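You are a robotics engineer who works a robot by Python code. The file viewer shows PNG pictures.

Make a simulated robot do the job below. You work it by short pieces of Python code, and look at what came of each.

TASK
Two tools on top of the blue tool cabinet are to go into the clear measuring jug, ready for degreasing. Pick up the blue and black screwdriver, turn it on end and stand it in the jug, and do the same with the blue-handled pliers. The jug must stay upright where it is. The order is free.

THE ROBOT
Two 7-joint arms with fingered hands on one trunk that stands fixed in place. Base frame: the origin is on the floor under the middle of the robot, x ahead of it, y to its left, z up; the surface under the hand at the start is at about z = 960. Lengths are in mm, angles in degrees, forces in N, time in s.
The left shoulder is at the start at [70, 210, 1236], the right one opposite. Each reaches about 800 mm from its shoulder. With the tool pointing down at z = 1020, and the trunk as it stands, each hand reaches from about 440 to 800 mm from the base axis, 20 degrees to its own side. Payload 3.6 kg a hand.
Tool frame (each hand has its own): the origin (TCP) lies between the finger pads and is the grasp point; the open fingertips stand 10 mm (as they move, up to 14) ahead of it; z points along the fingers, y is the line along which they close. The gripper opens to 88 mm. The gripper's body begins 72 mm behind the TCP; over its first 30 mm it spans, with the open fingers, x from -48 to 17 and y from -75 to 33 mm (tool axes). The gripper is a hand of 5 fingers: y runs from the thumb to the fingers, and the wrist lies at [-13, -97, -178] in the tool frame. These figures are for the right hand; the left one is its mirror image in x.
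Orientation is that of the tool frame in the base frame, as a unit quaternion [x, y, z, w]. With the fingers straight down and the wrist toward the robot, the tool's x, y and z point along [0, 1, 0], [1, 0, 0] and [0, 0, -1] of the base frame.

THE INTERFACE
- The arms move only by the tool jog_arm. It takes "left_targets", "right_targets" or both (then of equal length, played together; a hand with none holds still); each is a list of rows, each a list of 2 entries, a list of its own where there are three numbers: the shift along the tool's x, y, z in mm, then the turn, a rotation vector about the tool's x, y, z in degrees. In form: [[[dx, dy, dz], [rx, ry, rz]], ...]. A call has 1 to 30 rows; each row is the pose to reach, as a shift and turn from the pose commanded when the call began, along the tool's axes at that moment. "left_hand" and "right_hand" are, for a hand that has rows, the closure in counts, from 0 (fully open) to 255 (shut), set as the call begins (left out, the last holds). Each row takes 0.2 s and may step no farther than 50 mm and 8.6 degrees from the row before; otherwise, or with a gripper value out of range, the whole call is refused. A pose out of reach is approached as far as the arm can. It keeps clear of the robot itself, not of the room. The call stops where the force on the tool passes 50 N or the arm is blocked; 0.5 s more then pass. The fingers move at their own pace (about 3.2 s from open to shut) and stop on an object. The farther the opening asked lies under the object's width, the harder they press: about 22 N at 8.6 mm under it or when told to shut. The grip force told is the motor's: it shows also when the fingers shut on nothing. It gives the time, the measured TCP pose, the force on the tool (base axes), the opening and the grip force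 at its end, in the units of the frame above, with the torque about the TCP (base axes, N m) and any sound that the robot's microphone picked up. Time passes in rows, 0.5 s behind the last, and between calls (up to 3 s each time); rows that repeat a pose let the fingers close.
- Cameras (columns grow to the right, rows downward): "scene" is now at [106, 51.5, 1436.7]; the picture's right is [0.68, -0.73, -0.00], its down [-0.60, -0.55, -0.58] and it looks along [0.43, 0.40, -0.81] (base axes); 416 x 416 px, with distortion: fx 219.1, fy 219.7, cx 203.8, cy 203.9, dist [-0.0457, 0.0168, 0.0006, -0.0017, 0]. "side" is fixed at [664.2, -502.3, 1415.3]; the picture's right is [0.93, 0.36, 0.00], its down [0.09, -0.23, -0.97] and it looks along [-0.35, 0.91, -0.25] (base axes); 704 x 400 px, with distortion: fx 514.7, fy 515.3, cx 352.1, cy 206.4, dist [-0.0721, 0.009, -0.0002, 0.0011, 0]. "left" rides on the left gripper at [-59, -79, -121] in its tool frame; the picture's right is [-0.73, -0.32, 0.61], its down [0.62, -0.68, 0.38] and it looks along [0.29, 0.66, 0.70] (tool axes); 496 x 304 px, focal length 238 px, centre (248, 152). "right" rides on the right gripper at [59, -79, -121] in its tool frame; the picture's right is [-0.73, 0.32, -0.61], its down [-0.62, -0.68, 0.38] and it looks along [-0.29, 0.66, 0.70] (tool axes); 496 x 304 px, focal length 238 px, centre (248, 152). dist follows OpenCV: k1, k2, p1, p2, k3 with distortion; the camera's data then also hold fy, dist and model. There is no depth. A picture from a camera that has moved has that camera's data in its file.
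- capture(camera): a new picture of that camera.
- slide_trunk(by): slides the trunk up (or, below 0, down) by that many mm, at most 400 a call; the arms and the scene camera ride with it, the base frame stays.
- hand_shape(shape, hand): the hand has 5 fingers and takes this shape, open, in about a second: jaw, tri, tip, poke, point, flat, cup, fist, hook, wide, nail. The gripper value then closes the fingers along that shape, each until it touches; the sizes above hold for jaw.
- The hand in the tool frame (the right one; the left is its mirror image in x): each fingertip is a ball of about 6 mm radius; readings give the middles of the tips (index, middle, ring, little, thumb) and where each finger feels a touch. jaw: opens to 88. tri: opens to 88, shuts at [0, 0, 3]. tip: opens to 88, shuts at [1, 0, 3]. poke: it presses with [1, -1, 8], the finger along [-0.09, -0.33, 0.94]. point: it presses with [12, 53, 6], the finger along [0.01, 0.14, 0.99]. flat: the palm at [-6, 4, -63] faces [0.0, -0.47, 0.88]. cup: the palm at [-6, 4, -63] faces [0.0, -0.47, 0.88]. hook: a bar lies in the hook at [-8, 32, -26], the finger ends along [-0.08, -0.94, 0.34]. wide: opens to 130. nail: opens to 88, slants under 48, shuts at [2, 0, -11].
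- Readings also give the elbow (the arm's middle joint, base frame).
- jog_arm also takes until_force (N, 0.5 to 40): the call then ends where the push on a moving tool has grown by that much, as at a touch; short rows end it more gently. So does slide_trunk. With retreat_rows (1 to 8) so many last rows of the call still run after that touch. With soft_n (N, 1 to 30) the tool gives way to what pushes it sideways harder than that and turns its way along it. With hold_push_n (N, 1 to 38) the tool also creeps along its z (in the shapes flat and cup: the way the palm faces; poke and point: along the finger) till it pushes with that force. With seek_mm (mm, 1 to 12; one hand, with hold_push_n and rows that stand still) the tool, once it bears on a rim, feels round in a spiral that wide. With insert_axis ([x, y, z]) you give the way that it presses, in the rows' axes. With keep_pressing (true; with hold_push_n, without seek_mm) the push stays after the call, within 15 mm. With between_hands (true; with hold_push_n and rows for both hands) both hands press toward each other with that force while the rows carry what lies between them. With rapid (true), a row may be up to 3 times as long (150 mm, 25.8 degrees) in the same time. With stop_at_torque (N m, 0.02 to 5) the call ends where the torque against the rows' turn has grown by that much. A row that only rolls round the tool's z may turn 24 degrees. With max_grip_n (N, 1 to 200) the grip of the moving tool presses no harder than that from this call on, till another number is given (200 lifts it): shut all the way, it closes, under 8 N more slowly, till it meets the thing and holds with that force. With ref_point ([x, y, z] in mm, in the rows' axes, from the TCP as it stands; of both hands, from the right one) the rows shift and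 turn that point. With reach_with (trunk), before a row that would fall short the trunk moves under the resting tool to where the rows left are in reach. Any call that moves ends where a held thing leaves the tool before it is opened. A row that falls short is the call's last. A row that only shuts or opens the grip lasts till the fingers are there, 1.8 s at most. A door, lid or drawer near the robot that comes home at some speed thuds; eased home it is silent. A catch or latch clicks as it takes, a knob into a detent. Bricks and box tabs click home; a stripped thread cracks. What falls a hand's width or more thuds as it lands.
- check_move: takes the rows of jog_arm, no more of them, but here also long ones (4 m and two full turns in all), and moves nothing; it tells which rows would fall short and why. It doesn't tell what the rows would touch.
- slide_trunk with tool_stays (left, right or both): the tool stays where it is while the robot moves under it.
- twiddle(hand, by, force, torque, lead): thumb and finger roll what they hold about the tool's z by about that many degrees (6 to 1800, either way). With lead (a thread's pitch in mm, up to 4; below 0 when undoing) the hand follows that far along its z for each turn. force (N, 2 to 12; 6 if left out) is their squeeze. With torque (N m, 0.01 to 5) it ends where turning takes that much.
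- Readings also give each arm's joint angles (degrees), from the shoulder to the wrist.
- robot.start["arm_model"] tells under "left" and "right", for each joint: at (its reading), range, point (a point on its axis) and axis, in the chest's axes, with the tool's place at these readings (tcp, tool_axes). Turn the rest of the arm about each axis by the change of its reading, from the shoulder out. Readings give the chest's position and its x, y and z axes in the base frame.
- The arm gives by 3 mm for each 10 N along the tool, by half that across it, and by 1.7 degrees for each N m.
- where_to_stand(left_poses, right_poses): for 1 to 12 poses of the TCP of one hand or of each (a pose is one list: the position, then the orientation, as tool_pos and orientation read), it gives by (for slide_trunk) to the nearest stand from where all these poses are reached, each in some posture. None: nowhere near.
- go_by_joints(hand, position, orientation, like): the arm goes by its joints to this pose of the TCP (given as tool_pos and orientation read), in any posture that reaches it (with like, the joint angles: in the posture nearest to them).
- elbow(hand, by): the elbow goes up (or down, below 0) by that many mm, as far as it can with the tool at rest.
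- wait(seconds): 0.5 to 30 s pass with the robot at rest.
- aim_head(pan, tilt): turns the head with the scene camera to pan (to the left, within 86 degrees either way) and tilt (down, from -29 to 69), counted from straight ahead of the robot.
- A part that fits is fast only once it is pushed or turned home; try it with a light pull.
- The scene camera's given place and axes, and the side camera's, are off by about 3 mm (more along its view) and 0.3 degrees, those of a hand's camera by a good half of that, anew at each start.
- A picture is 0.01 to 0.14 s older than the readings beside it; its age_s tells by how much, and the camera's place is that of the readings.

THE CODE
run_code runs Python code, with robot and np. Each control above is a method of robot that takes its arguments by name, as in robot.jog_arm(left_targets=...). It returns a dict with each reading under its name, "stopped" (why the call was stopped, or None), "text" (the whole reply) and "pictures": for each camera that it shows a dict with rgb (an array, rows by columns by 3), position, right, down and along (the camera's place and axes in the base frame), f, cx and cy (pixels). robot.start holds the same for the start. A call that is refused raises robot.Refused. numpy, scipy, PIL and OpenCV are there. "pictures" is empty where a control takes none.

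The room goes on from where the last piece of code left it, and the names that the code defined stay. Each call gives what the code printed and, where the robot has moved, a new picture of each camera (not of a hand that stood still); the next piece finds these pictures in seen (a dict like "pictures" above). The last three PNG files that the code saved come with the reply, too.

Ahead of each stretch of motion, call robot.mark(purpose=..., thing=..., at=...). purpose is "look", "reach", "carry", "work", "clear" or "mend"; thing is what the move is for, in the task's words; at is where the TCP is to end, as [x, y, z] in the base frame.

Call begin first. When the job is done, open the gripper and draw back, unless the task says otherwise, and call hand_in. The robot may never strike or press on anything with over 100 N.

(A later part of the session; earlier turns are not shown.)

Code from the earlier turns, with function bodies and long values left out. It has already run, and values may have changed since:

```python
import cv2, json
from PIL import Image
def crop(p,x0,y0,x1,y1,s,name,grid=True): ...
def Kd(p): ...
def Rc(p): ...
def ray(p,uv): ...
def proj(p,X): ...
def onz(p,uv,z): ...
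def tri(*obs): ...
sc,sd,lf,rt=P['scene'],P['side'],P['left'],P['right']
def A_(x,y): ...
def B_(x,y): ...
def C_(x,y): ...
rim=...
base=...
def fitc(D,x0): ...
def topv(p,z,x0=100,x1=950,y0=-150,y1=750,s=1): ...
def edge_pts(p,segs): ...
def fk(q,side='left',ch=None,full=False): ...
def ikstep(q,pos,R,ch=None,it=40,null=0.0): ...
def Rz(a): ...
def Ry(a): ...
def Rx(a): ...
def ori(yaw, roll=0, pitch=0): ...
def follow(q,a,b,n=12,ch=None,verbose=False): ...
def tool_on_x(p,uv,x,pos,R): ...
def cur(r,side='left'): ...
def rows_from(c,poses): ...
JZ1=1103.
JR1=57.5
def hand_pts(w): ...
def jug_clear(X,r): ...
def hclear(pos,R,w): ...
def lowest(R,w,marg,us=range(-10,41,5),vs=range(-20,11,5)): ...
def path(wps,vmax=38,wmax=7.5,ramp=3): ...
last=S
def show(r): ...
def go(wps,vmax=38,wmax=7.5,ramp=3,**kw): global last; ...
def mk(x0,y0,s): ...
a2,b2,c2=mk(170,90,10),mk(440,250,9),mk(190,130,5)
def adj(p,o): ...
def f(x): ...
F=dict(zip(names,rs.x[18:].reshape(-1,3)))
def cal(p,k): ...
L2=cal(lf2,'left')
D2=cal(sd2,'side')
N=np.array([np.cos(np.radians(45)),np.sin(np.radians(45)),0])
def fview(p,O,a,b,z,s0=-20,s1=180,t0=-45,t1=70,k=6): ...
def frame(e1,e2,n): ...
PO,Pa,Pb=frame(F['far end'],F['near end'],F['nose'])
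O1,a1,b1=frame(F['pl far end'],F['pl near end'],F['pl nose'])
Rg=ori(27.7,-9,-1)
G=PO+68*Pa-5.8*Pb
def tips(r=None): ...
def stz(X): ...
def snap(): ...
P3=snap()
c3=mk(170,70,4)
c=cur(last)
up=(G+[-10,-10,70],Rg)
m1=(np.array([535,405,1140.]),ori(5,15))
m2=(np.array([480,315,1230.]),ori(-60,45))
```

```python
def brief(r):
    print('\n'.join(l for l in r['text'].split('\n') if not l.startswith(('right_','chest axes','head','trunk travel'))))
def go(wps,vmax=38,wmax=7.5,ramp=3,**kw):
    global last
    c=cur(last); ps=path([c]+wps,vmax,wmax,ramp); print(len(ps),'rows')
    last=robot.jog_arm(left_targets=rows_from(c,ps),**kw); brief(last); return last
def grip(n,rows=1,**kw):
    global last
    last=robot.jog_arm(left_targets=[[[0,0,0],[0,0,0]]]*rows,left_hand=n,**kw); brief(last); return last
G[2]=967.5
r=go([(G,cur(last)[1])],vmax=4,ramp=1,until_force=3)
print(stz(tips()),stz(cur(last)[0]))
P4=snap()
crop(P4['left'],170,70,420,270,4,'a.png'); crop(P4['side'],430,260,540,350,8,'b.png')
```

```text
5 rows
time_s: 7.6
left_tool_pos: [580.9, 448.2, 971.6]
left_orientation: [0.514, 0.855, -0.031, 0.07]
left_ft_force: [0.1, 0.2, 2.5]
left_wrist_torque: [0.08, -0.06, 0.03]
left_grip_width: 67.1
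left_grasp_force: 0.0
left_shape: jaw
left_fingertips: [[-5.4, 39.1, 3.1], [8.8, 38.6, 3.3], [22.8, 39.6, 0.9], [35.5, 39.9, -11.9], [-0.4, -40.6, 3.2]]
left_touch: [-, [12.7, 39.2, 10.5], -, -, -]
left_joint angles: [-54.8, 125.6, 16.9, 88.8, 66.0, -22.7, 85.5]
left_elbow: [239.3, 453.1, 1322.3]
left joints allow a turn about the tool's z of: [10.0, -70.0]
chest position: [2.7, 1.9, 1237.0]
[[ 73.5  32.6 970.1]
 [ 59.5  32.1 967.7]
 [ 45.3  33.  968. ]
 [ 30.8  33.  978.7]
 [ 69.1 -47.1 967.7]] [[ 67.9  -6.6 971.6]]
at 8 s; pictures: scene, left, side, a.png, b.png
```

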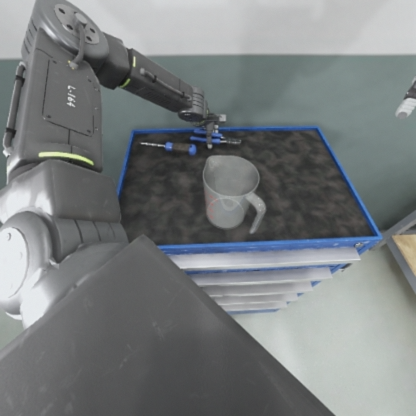

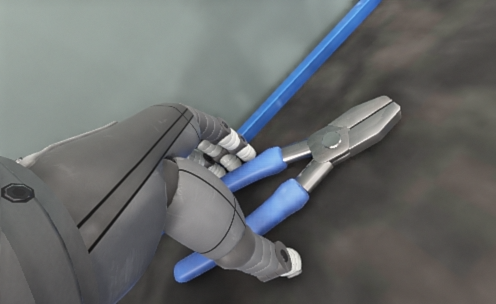

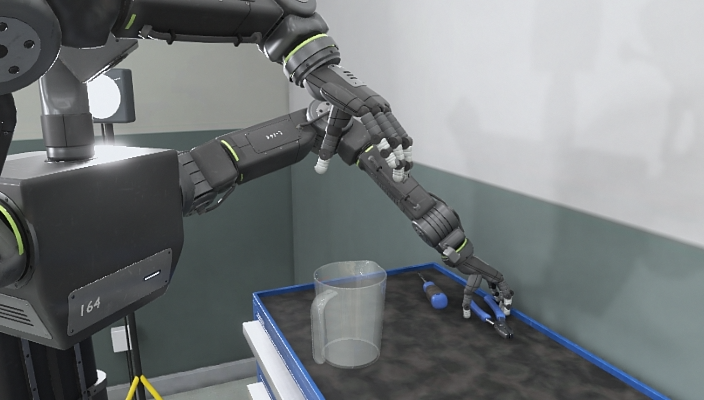

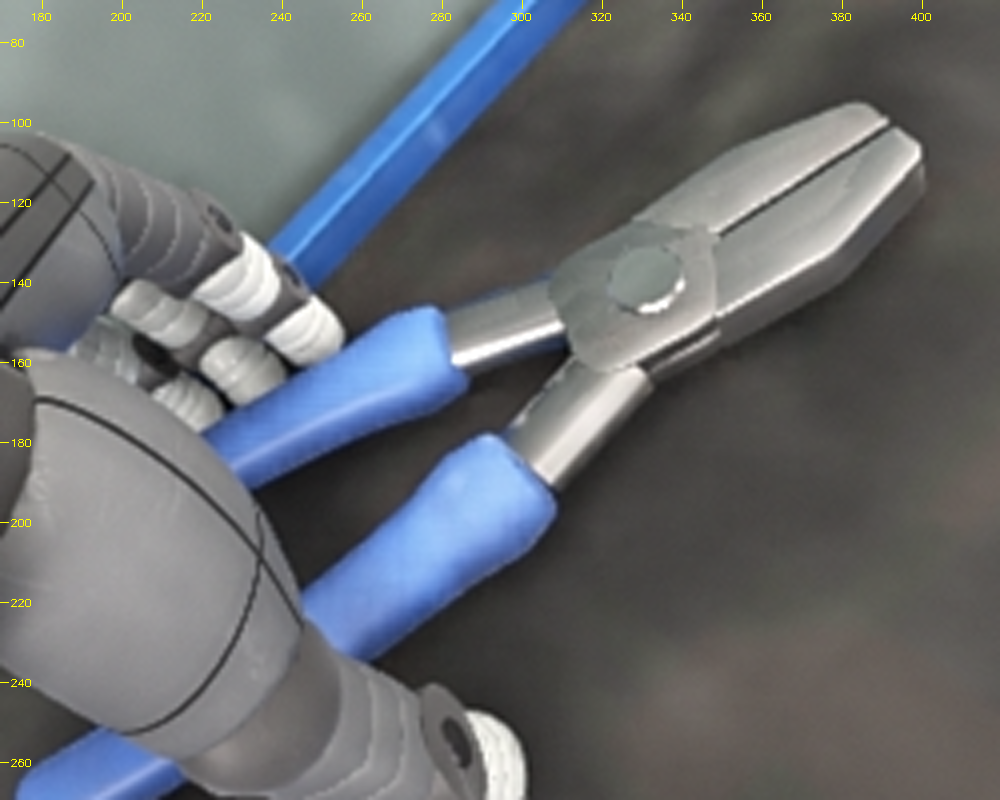

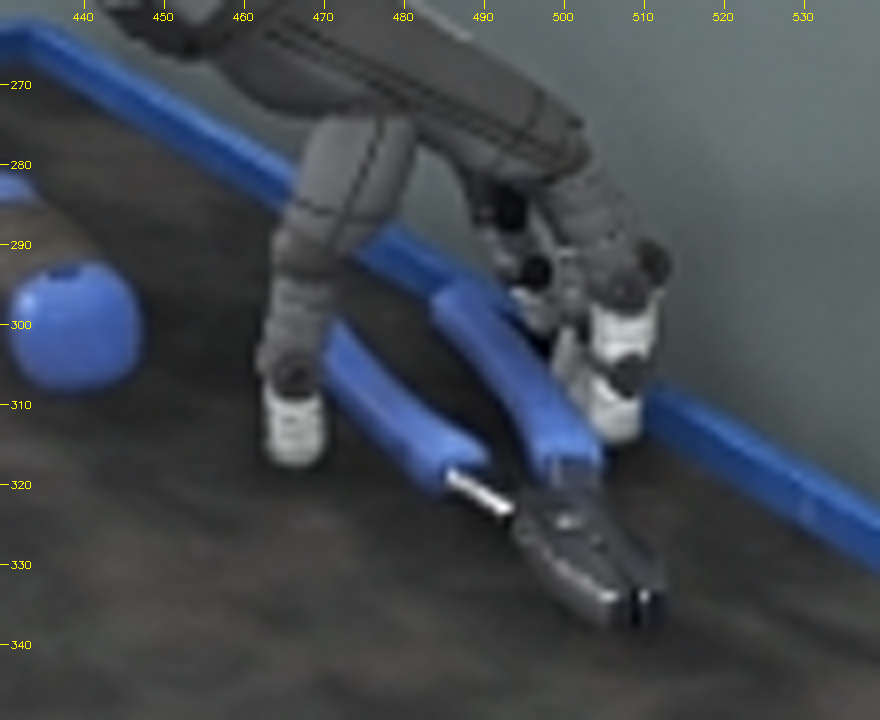

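```python
r=grip(255)
print(stz(tips()),stz(cur(last)[0]))
P5=snap()
crop(P5['left'],170,70,420,290,4,'a.png'); crop(P5['side'],430,260,540,350,8,'b.png')
```

```text
time_s: 9.8
left_tool_pos: [581.2, 448.1, 971.9]
left_orientation: [0.514, 0.854, -0.032, 0.071]
left_ft_force: [0.6, 1.6, 5.1]
left_mean force: [0.57, 0.54, 3.32]
left_wrist_torque: [0.02, -0.03, -0.08]
left_grip_width: 43.1
left_grasp_force: 22.1
left_shape: jaw
left_fingertips: [[-4.4, 32.9, 2.7], [8.4, 34.0, 3.6], [23.4, 35.4, -0.3], [36.1, 30.2, -10.4], [-0.7, -23.7, 1.4]]
left_touch: [[-5.1, 30.4, 3.5], [9.9, 31.3, 3.8], [25.0, 30.9, 1.4], [35.6, 27.5, -6.1], [0.3, -19.7, 2.4]]
left_joint angles: [-54.8, 125.7, 16.8, 88.7, 66.2, -22.6, 85.1]
left_elbow: [239.3, 453.1, 1322.3]
left joints allow a turn about the tool's z of: [10.0, -70.0]
chest position: [2.8, 1.8, 1237.0]
[[ 72.7  26.6 970.5]
 [ 60.2  27.7 967.7]
 [ 44.8  29.  969.2]
 [ 30.7  23.6 977.2]
 [ 69.2 -30.  970.2]] [[ 68.1  -6.4 971.9]]
at 10 s; pictures: scene, left, side, a.png, b.png
```

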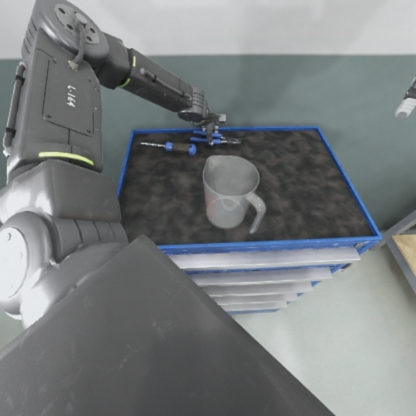

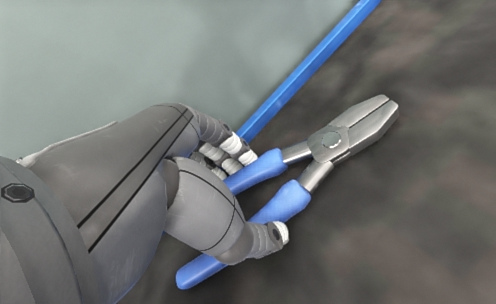

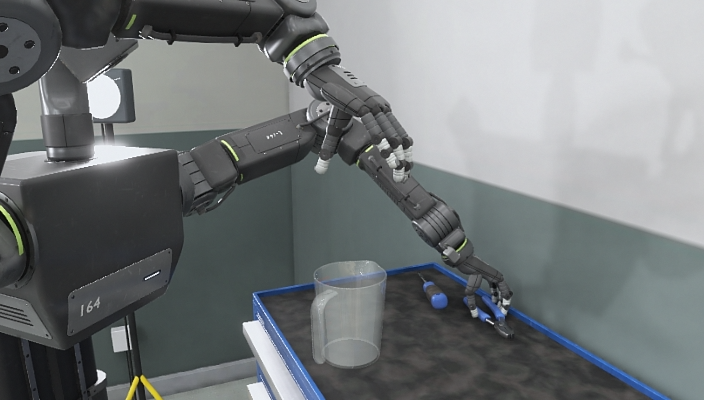

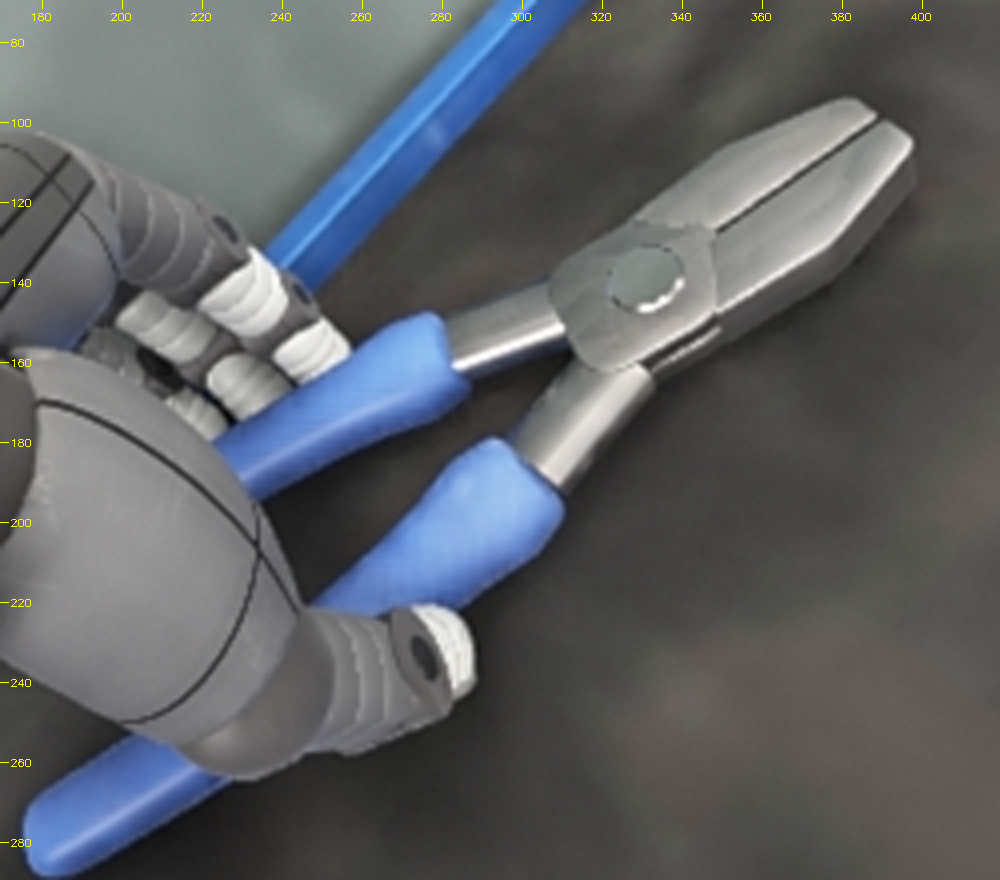

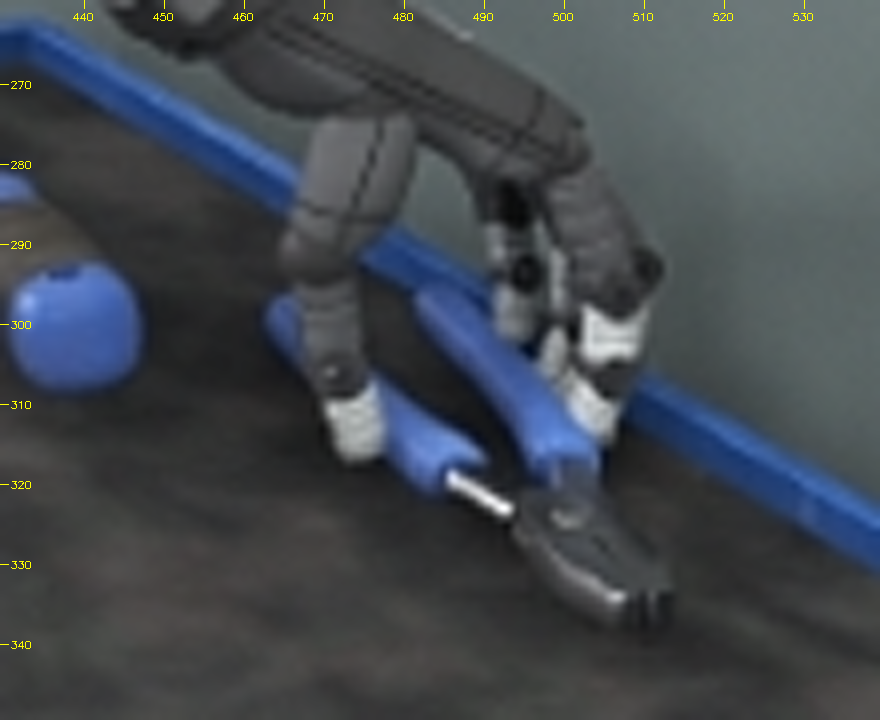

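```python
GP=cur(last)
robot.mark(purpose='carry',thing='blue-handled pliers',at=[390,220,1095])
r=go([(GP[0]+[-4,-4,35],GP[1])],vmax=10,ramp=2)
P6=snap()
crop(P6['left'],170,70,420,290,4,'a.png'); crop(P6['side'],430,245,540,335,8,'b.png')
```

```text
5 rows
time_s: 11.2
left_tool_pos: [576.1, 443.4, 1002.3]
left_orientation: [0.514, 0.855, -0.033, 0.07]
left_ft_force: [-0.4, 0.7, -2.3]
left_wrist_torque: [0.01, 0.05, 0.01]
left_grip_width: 42.0
left_grasp_force: 21.2
left_shape: jaw
left_fingertips: [[-4.4, 32.1, 3.3], [8.4, 34.0, 3.6], [23.4, 35.4, -0.3], [35.7, 29.4, -10.1], [-1.4, -24.3, 3.2]]
left_touch: [[-4.1, 28.5, 4.6], [10.0, 30.6, 2.7], [23.1, 30.3, 0.6], [36.6, 27.2, -6.1], [-1.1, -20.9, 3.2]]
left_joint angles: [-47.6, 125.3, 14.5, 92.0, 71.6, -25.6, 80.2]
left_elbow: [227.5, 456.9, 1338.4]
left joints allow a turn about the tool's z of: [10.0, -80.0]
chest position: [3.4, 2.4, 1236.9]
at 11 s; pictures: scene, left, side, a.png, b.png
```

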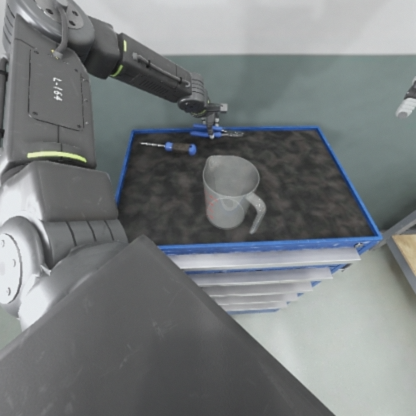

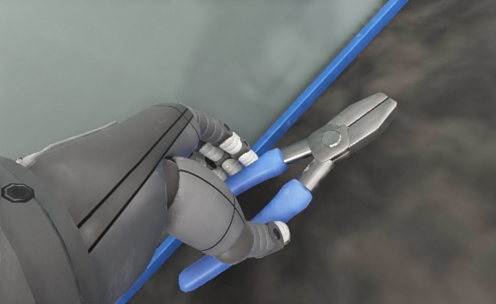

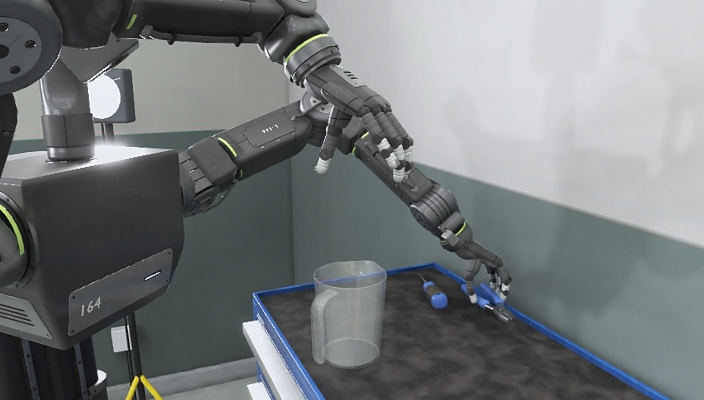

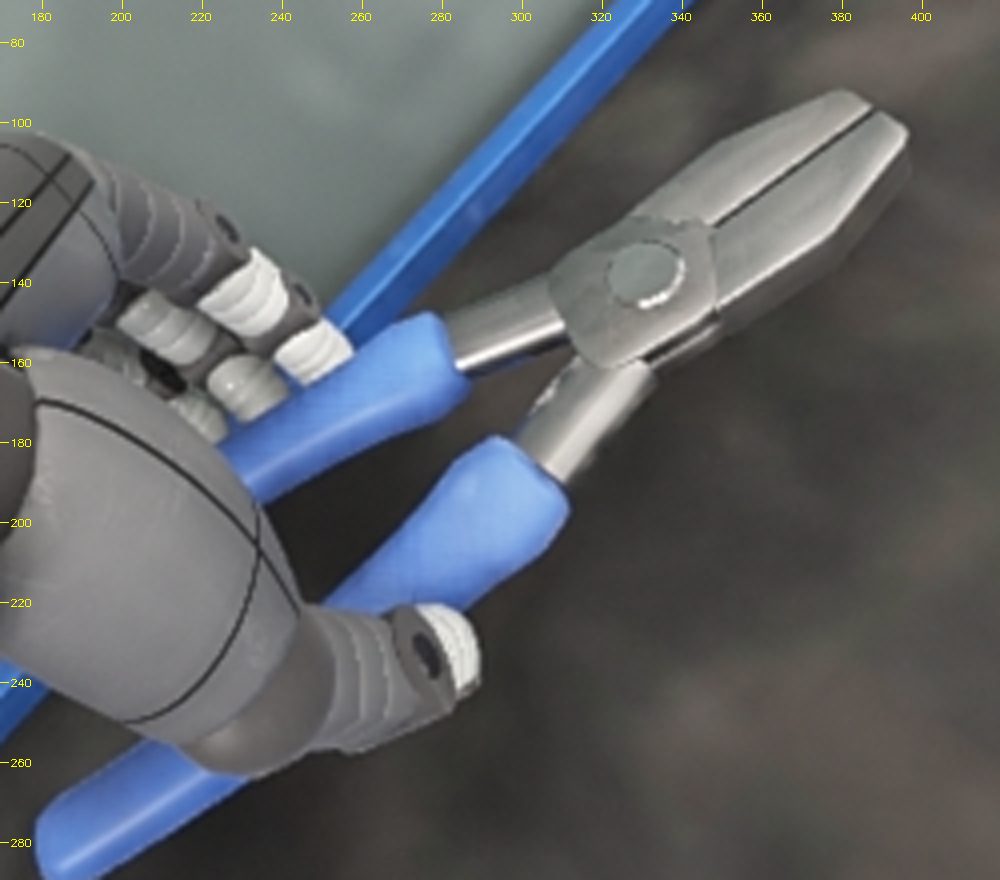

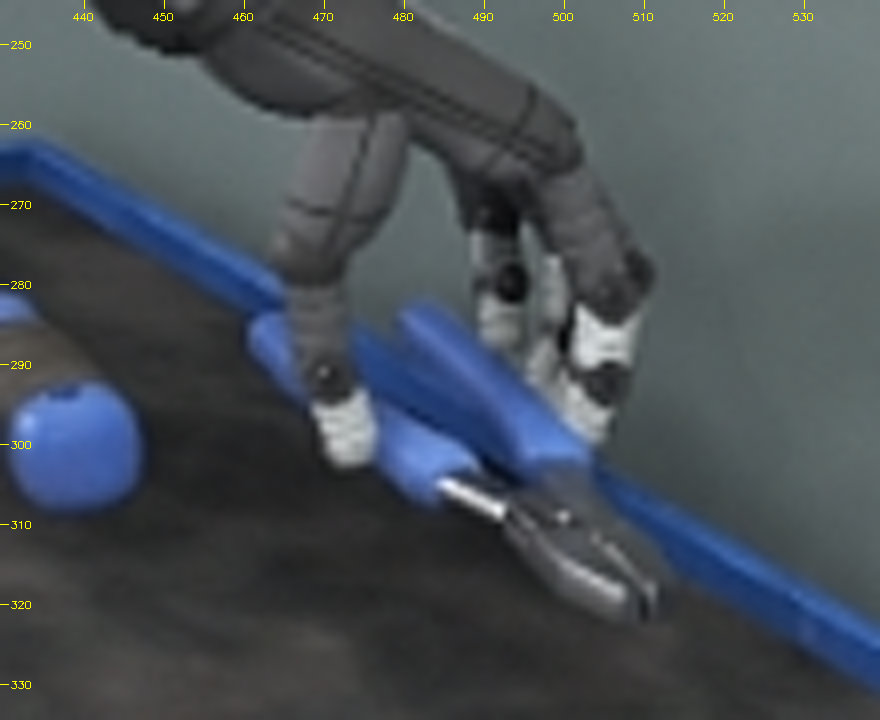

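```python
cams={'sc':cal(sc,'scene'),'sd':cal(sd,'side'),'lf':cal(lf,'left')}
xr,e=fitc(rim,[400,250,1100,55]);print(xr,e);xb,e=fitc(base,[400,250,960,50]);print(xb,e)
JC=(xr[:2]+xb[:2])/2
PLt=np.array([[-96,9,17,8],[68,22,-7,7],[68,-20,-7,7],[-59,-79,-121,25]],float)
c=cur(last)
hi=(np.array([JC[0]+14,JC[1]-4,1225.]),ori(-122,65))
W=[(np.array([548,415,1105.]),ori(12,3)),(np.array([490,330,1205.]),ori(-50,38)),hi]
ps=path([c]+W,32,7,3); print(len(ps))
q=np.array(last['left_joint angles'])
for p,R in ps:
    X=PLt[:,:3]@R.T+p; H=hand_pts(55); HX=H[:,:3]@R.T+p
    q,e,er,jp=ikstep(q,p,R,it=12,null=30)
    print(p.round(),'nose',X[0].round(),'jug',round(min(jug_clear(X,PLt[:,3]).min(),hclear(p,R,55))),'wall',round(795-max((X@N+PLt[:,3]).max(),(HX@N+H[:,3]).max())),q.round(),round(e,1),jp[3].round(),jp[5].round())
print(robot.check_move(left_targets=rows_from(c,ps+[(hi[0]-[0,0,125],hi[1])]))['text'])
```

```text
[ 380.899  226.301 1102.359   59.143] [-0.2  1.6  1.4 -0.4  1.7  0.8  0.4  2.2  3.5 -0.7 -0.8 -0.9 -2.   0.1 -2.  -1.8 -0.6 -1.1 -1.8 -0.9  0.9 -0.5  1.3]
[381.566 227.088 961.041  46.834] [ 0.8  1.4  0.9  1.3  0.6 -1.3 -0.9 -0.5  1.7 -1.5 -0.5 -2.9 -0.8  0.4  0.7  0.5]
27
[ 574.  441. 1012.] nose [ 626.  358. 1009.] jug 118 wall 22 [-47. 124.  16.  92.  74. -28.  75.] 0.0 [ 220.  459. 1337.] [ 468.  429. 1185.]
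[ 569.  436. 1032.] nose [ 617.  351. 1025.] jug 116 wall 29 [-43. 123.  17.  94.  77. -31.  68.] 0.0 [ 209.  463. 1342.] [ 465.  424. 1206.]
[ 561.  429. 1062.] nose [ 603.  341. 1050.] jug 117 wall 39 [-38. 122.  18.  97.  80. -37.  60.] 0.0 [ 196.  466. 1351.] [ 461.  415. 1238.]
[ 553.  421. 1091.] nose [ 587.  331. 1073.] jug 123 wall 47 [-33. 121.  19.  99.  83. -42.  52.] 0.0 [ 185.  467. 1359.] [ 456.  405. 1269.]
[ 545.  411. 1112.] nose [ 569.  320. 1088.] jug 125 wall 55 [-30. 121.  20. 101.  84. -45.  45.] 0.0 [ 177.  467. 1366.] [ 450.  393. 1291.]
[ 538.  402. 1129.] nose [ 553.  311. 1098.] jug 125 wall 63 [-27. 121.  20. 103.  85. -48.  39.] 0.0 [ 171.  467. 1372.] [ 443.  382. 1307.]
[ 532.  394. 1143.] nose [ 538.  303. 1106.] jug 108 wall 71 [-24. 121.  21. 106.  85. -49.  34.] 0.0 [ 165.  467. 1376.] [ 435.  371. 1320.]
[ 527.  386. 1155.] nose [ 524.  298. 1112.] jug 93 wall 79 [-22. 121.  21. 108.  85. -50.  28.] 0.0 [ 158.  467. 1380.] [ 427.  362. 1330.]
[ 522.  378. 1166.] nose [ 510.  293. 1118.] jug 80 wall 88 [-19. 121.  21. 110.  84. -50.  23.] 0.0 [ 151.  468. 1381.] [ 417.  354. 1338.]
[ 517.  370. 1176.] nose [ 498.  290. 1122.] jug 69 wall 97 [-17. 120.  20. 113.  84. -49.  18.] 0.0 [ 144.  470. 1382.] [ 407.  348. 1345.]
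[ 512.  362. 1184.] nose [ 486.  288. 1126.] jug 59 wall 108 [-14. 119.  20. 115.  83. -49.  12.] 0.0 [ 136.  473. 1380.] [ 396.  343. 1349.]
[ 507.  354. 1191.] nose [ 475.  286. 1129.] jug 50 wall 120 [-12. 117.  19. 118.  83. -48.   6.] 0.0 [ 128.  477. 1376.] [ 385.  340. 1352.]
[ 502.  346. 1197.] nose [ 464.  284. 1131.] jug 43 wall 133 [ -9. 116.  18. 120.  83. -47.   0.] 0.0 [ 119.  482. 1370.] [ 373.  338. 1354.]
[ 496.  338. 1202.] nose [ 455.  283. 1132.] jug 36 wall 147 [ -5. 113.  17. 122.  84. -45.  -6.] 0.0 [ 110.  488. 1361.] [ 362.  338. 1354.]
[ 490.  329. 1205.] nose [ 445.  281. 1132.] jug 31 wall 158 [ -2. 111.  14. 124.  85. -44. -14.] 0.0 [ 102.  494. 1349.] [ 351.  340. 1353.]
[ 483.  321. 1208.] nose [ 436.  279. 1133.] jug 26 wall 170 [  3. 107.  12. 126.  87. -43. -22.] 0.0 [  94.  501. 1332.] [ 340.  344. 1350.]
[ 475.  311. 1211.] nose [ 428.  276. 1133.] jug 23 wall 183 [  9. 103.   8. 128.  90. -44. -31.] 0.0 [  87.  508. 1310.] [ 330.  349. 1348.]
[ 468.  302. 1214.] nose [ 420.  273. 1133.] jug 21 wall 196 [ 20.  97.  -0. 129.  93. -46. -41.] 0.0 [  86.  514. 1278.] [ 322.  355. 1344.]
[ 460.  293. 1216.] nose [ 413.  269. 1133.] jug 22 wall 210 [ 36.  97. -17. 130. 100. -42. -52.] 0.0 [  74.  515. 1277.] [ 315.  361. 1341.]
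[ 451.  283. 1218.] nose [ 405.  265. 1134.] jug 24 wall 225 [ 42. 100. -24. 130. 111. -37. -65.] 0.0 [  62.  513. 1285.] [ 310.  368. 1337.]
[ 443.  273. 1220.] nose [ 399.  260. 1134.] jug 28 wall 241 [ 49. 101. -32. 130. 121. -36. -79.] 0.0 [  55.  514. 1282.] [ 307.  374. 1333.]
[ 434.  263. 1222.] nose [ 392.  254. 1134.] jug 32 wall 257 [ 56. 101. -39. 130. 130. -37. -92.] 0.0 [  51.  514. 1276.] [ 305.  379. 1328.]
[ 424.  253. 1223.] nose [ 386.  249. 1133.] jug 37 wall 263 [  63.  100.  -47.  130.  137.  -39. -103.] 0.0 [  50.  515. 1268.] [ 306.  384. 1324.]
[ 415.  243. 1224.] nose [ 380.  242. 1133.] jug 42 wall 259 [  71.   99.  -55.  130.  143.  -42. -113.] 0.0 [  52.  516. 1260.] [ 307.  387. 1319.]
[ 405.  233. 1225.] nose [ 374.  235. 1132.] jug 46 wall 256 [  78.   98.  -62.  129.  148.  -46. -121.] 0.0 [  55.  517. 1252.] [ 310.  388. 1315.]
[ 399.  226. 1225.] nose [ 371.  231. 1131.] jug 45 wall 254 [  84.   97.  -68.  129.  150.  -49. -126.] 0.0 [  59.  517. 1247.] [ 313.  388. 1313.]
[ 395.  223. 1225.] nose [ 369.  228. 1131.] jug 44 wall 254 [  89.   97.  -73.  129.  151.  -50. -127.] 0.0 [  61.  517. 1244.] [ 314.  387. 1312.]
every row is in reach
left fingertips at the last pose, as now bent (base frame): [[379.0, 195.0, 1094.0], [383.0, 190.0, 1107.0], [386.0, 188.0, 1121.0], [386.0, 195.0, 1137.0], [410.0, 242.0, 1098.0]]
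at 11 s; pictures: scene, side
```

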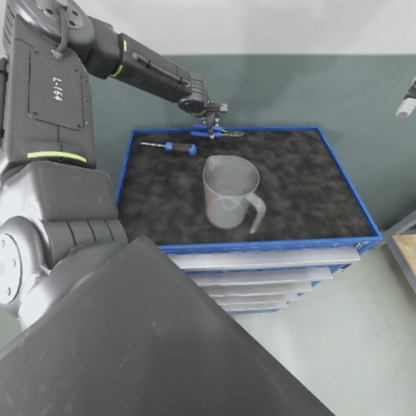

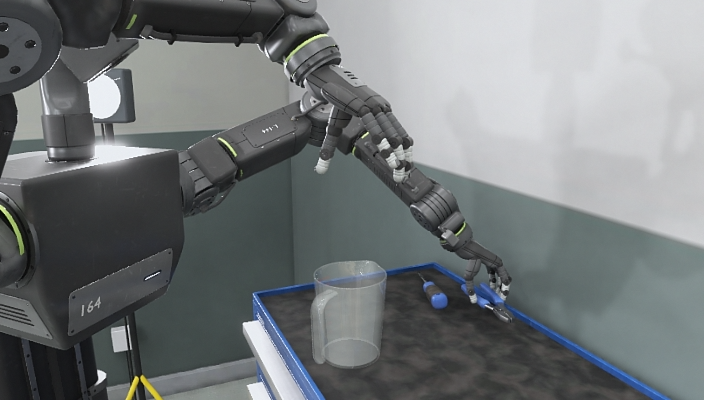

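```python
hi=(np.array([JC[0]+14,JC[1]-4,1232.]),ori(-122,65))
W=[(np.array([548,415,1112.]),ori(12,3)),(np.array([492,332,1222.]),ori(-50,38)),hi]
r=go(W,32,7,3)
P7=snap()
crop(P7['side'],290,130,450,380,4,'b.png'); crop(P7['scene'],150,90,300,250,6,'c.png')
```

```text
27 rows
time_s: 17.2
left_tool_pos: [393.5, 221.9, 1233.3]
left_orientation: [0.812, -0.232, 0.515, 0.148]
left_ft_force: [0.2, 0.0, -2.1]
left_wrist_torque: [0.03, 0.04, 0.0]
left_grip_width: 41.5
left_grasp_force: 22.0
left_shape: jaw
left_fingertips: [[-4.4, 32.1, 3.3], [8.4, 34.0, 3.6], [23.4, 35.4, -0.3], [35.5, 29.4, -9.9], [-1.4, -24.3, 3.2]]
left_touch: [[-4.9, 28.8, 4.3], [9.1, 30.0, 2.7], [23.4, 31.2, 1.3], [36.2, 26.7, -6.7], [-0.2, -20.9, 3.4]]
left_joint angles: [62.9, 98.8, -47.4, 129.1, 155.5, -48.1, -130.3]
left_elbow: [58.8, 516.7, 1265.6]
left joints allow a turn about the tool's z of: [60.0, -10.0]
chest position: [4.3, 1.9, 1235.4]
at 17 s; pictures: scene, left, side, b.png, c.png
```

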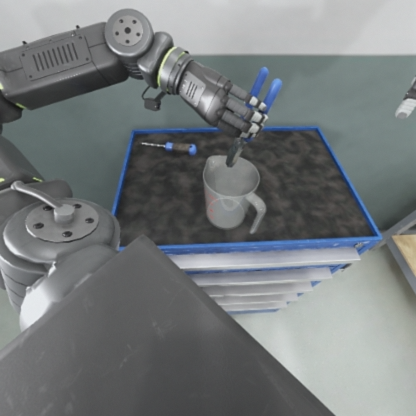

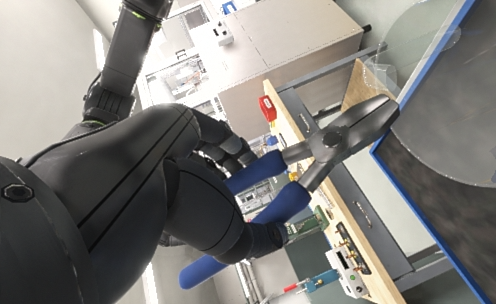

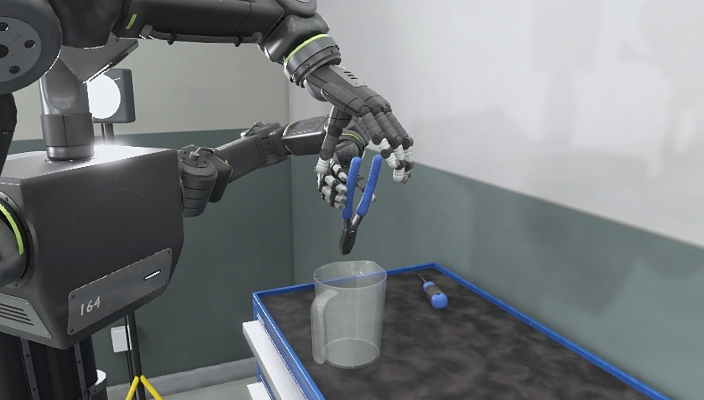

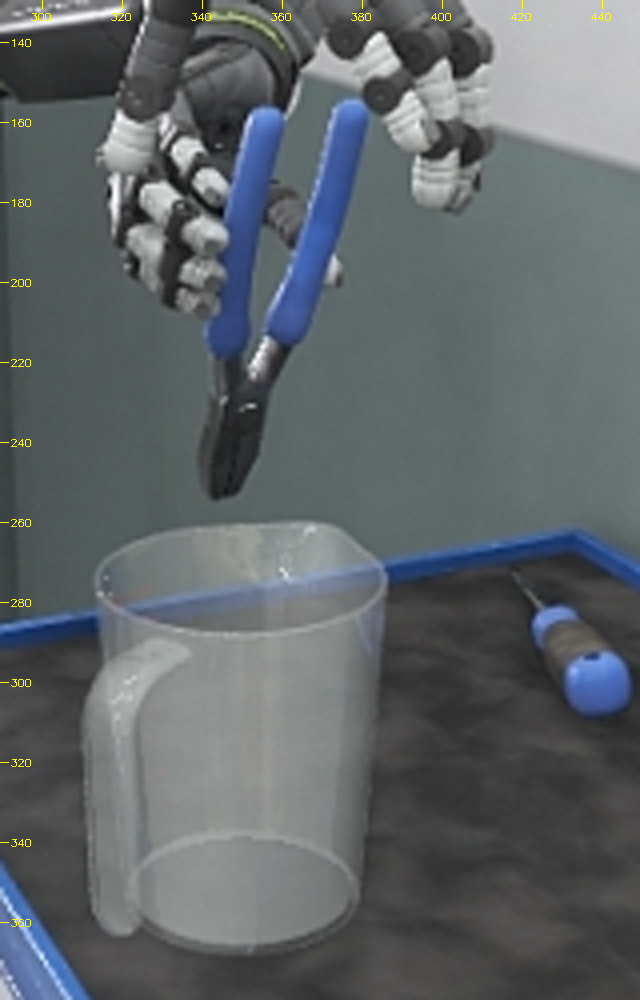

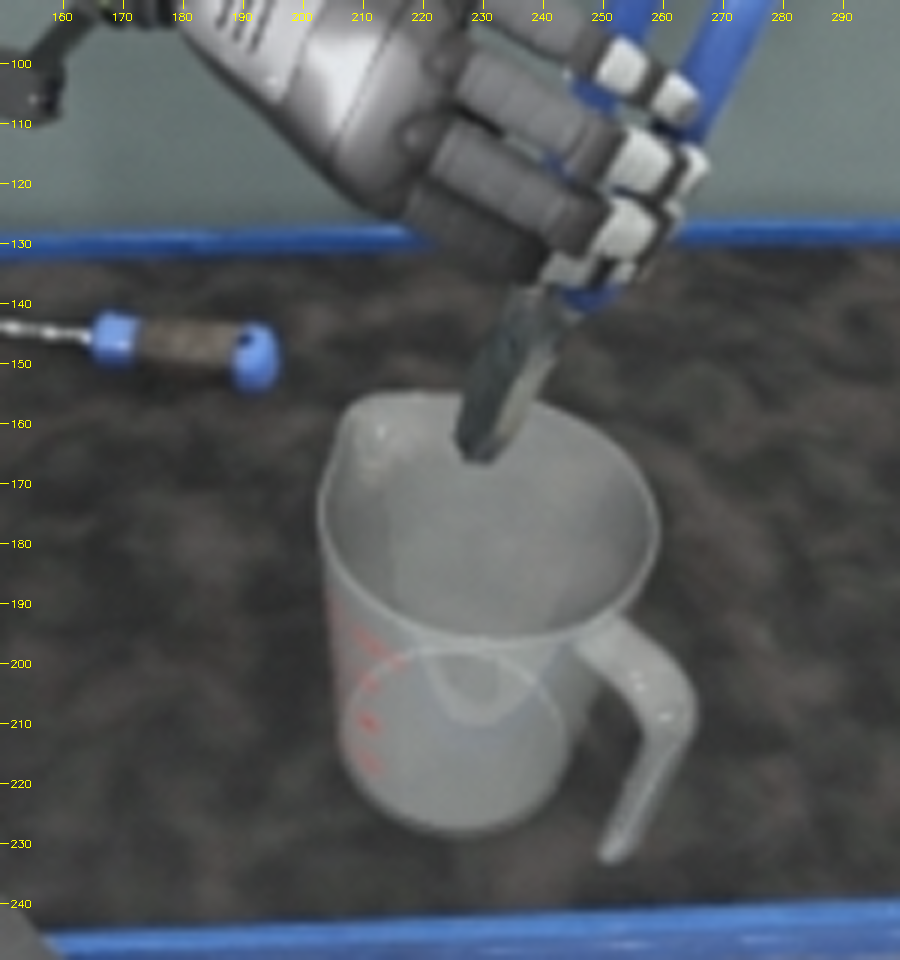

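```python
def overlay(p,x0,y0,x1,y1,s,X,rad,name):
    c=cv2.resize(np.ascontiguousarray(p['rgb'][y0:y1,x0:x1]),None,fx=s,fy=s,interpolation=cv2.INTER_CUBIC)
    uv=(proj(p,X)+.5-[x0,y0])*s; d=(X-p['position'])@p['along']
    for u,r_,d_ in zip(uv,rad,d):
        if d_>20 and np.abs(u).max()<5000: cv2.circle(c,(int(u[0]),int(u[1])),max(1,int(r_*p['f']/d_*s)),(255,60,0),1)
    Image.fromarray(c).save(name)
th=np.linspace(0,2*np.pi,40); ring=np.c_[JC[0]+JR1*np.cos(th),JC[1]+JR1*np.sin(th),0*th+JZ1]
p,R=cur(last); H=hand_pts(52)[::2]; X=np.vstack([H[:,:3]@R.T+p,PLt[:,:3]@R.T+p,ring]); rad=np.r_[H[:,3],PLt[:,3],np.ones(40)*.5]
overlay(P7['side'],290,130,420,300,6,X,rad,'a.png'); overlay(P7['scene'],130,50,300,210,6,X,rad,'b.png')
overlay(P7['left'],0,0,496,304,2,X,rad,'c.png')
for pitch in (25,30,35):
    Rr_=ori(-122,90-pitch); z,a,b=lowest(Rr_,60,5,range(0,30,3),range(-15,6,3))
    u=Rr_[:2,2]/np.linalg.norm(Rr_[:2,2]); v=Rr_[:2,1]; pp=np.r_[JC+a*u+b*v,z]; XX=PLt[:,:3]@Rr_.T+pp
    print(pitch,z,a,b,pp,np.c_[(XX[:,:2]-JC)@u,(XX[:,:2]-JC)@v,XX[:,2]].round().tolist())
```

```text
25 1100 18 -3 [ 398.087  219.701 1100.   ] [[-7.0, 6.0, 1006.0], [40.0, 19.0, 1165.0], [40.0, -23.0, 1165.0], [-117.0, -82.0, 1098.0]]
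30 1094 18 -3 [ 398.087  219.701 1094.   ] [[-15.0, 6.0, 1002.0], [46.0, 19.0, 1156.0], [46.0, -23.0, 1156.0], [-116.0, -82.0, 1103.0]]
35 1088 18 -3 [ 398.087  219.701 1088.   ] [[-23.0, 6.0, 1000.0], [51.0, 19.0, 1148.0], [51.0, -23.0, 1148.0], [-115.0, -82.0, 1109.0]]
at 17 s; pictures: a.png, b.png, c.png
```

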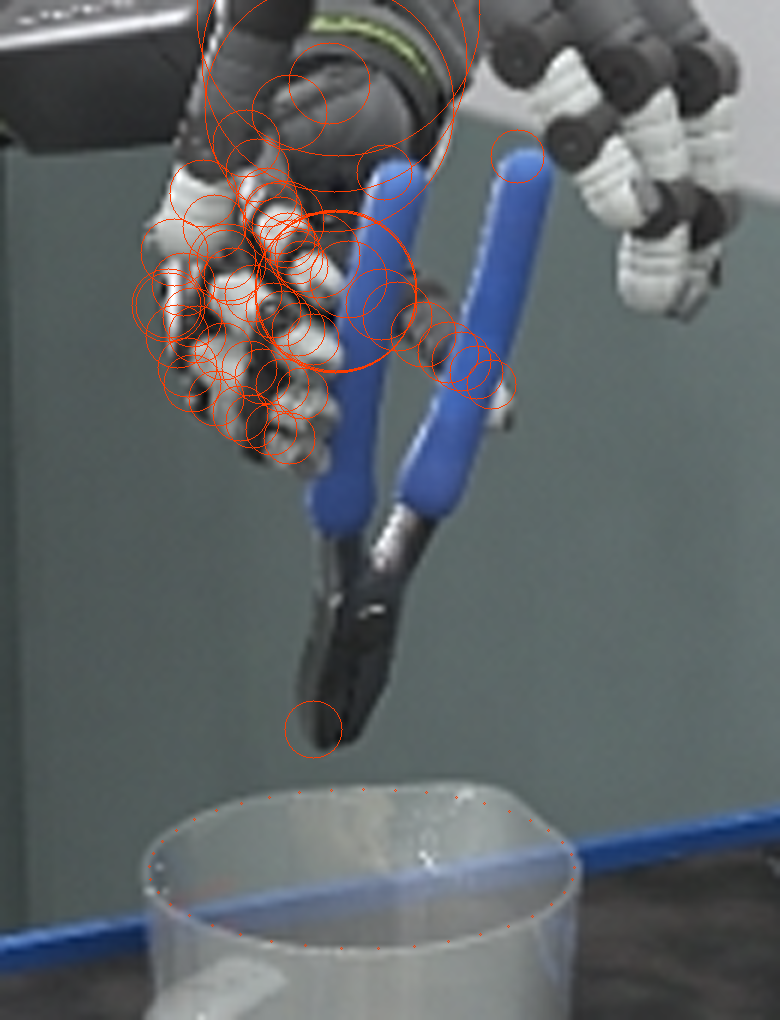

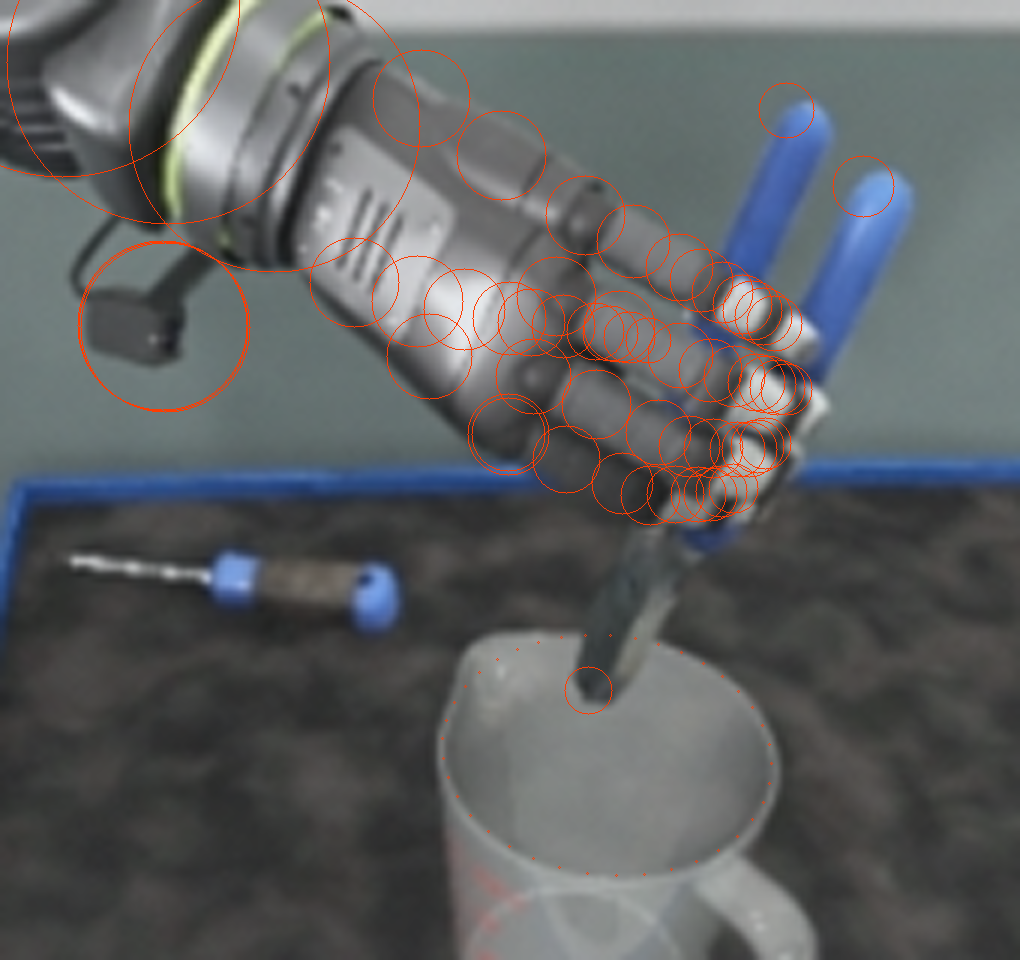

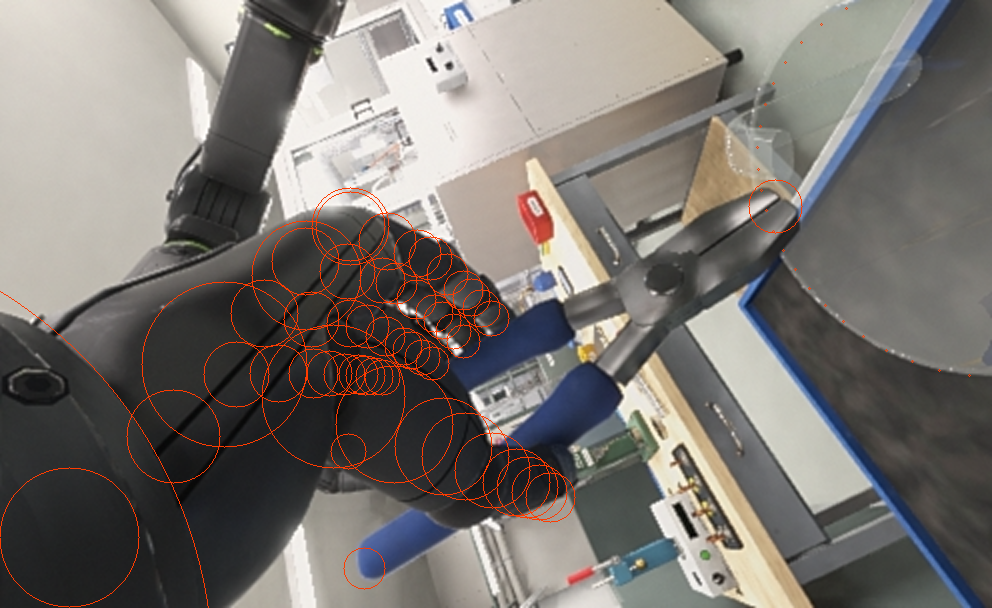

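```python
Rl=ori(-122,62); U=Rl[:2,2]/np.linalg.norm(Rl[:2,2]); V=Rl[:2,1]
lo=np.r_[JC+13*U-3*V,1098.]
print(hclear(lo+4*Rl[:,2],Rl,60),hclear(lo,Rl,60))
robot.mark(purpose='carry',thing='blue-handled pliers',at=lo.round(1).tolist())
r=go([(lo+[0,0,16],Rl)],22,5,3)
P8=snap()
crop(P8['side'],295,200,425,375,6,'a.png'); crop(P8['scene'],170,120,290,250,7,'b.png'); crop(P8['left'],100,0,496,304,2.5,'c.png')
```

```text
4.645049000152504 3.8251720021241304
8 rows
time_s: 19.4
left_tool_pos: [397.2, 222.8, 1115.2]
left_orientation: [0.823, -0.237, 0.497, 0.142]
left_ft_force: [0.5, 0.6, -2.7]
left_wrist_torque: [0.02, 0.04, 0.0]
left_grip_width: 41.2
left_grasp_force: 22.5
left_shape: jaw
left_fingertips: [[-4.4, 32.1, 3.3], [8.4, 34.0, 3.6], [21.9, 34.3, 0.0], [34.8, 30.2, -9.7], [-1.4, -24.3, 3.2]]
left_touch: [[-5.3, 28.3, 4.0], [8.5, 29.7, 3.3], [23.2, 30.9, 0.5], [35.9, 28.5, -5.7], [0.3, -20.6, 2.8]]
left_joint angles: [55.1, 98.5, -63.6, 130.7, 154.9, -39.3, -150.2]
left_elbow: [60.1, 519.1, 1258.1]
left joints allow a turn about the tool's z of: [80.0, -10.0]
chest position: [4.4, 1.8, 1235.4]
at 19 s; pictures: scene, left, side, a.png, b.png, c.png
```

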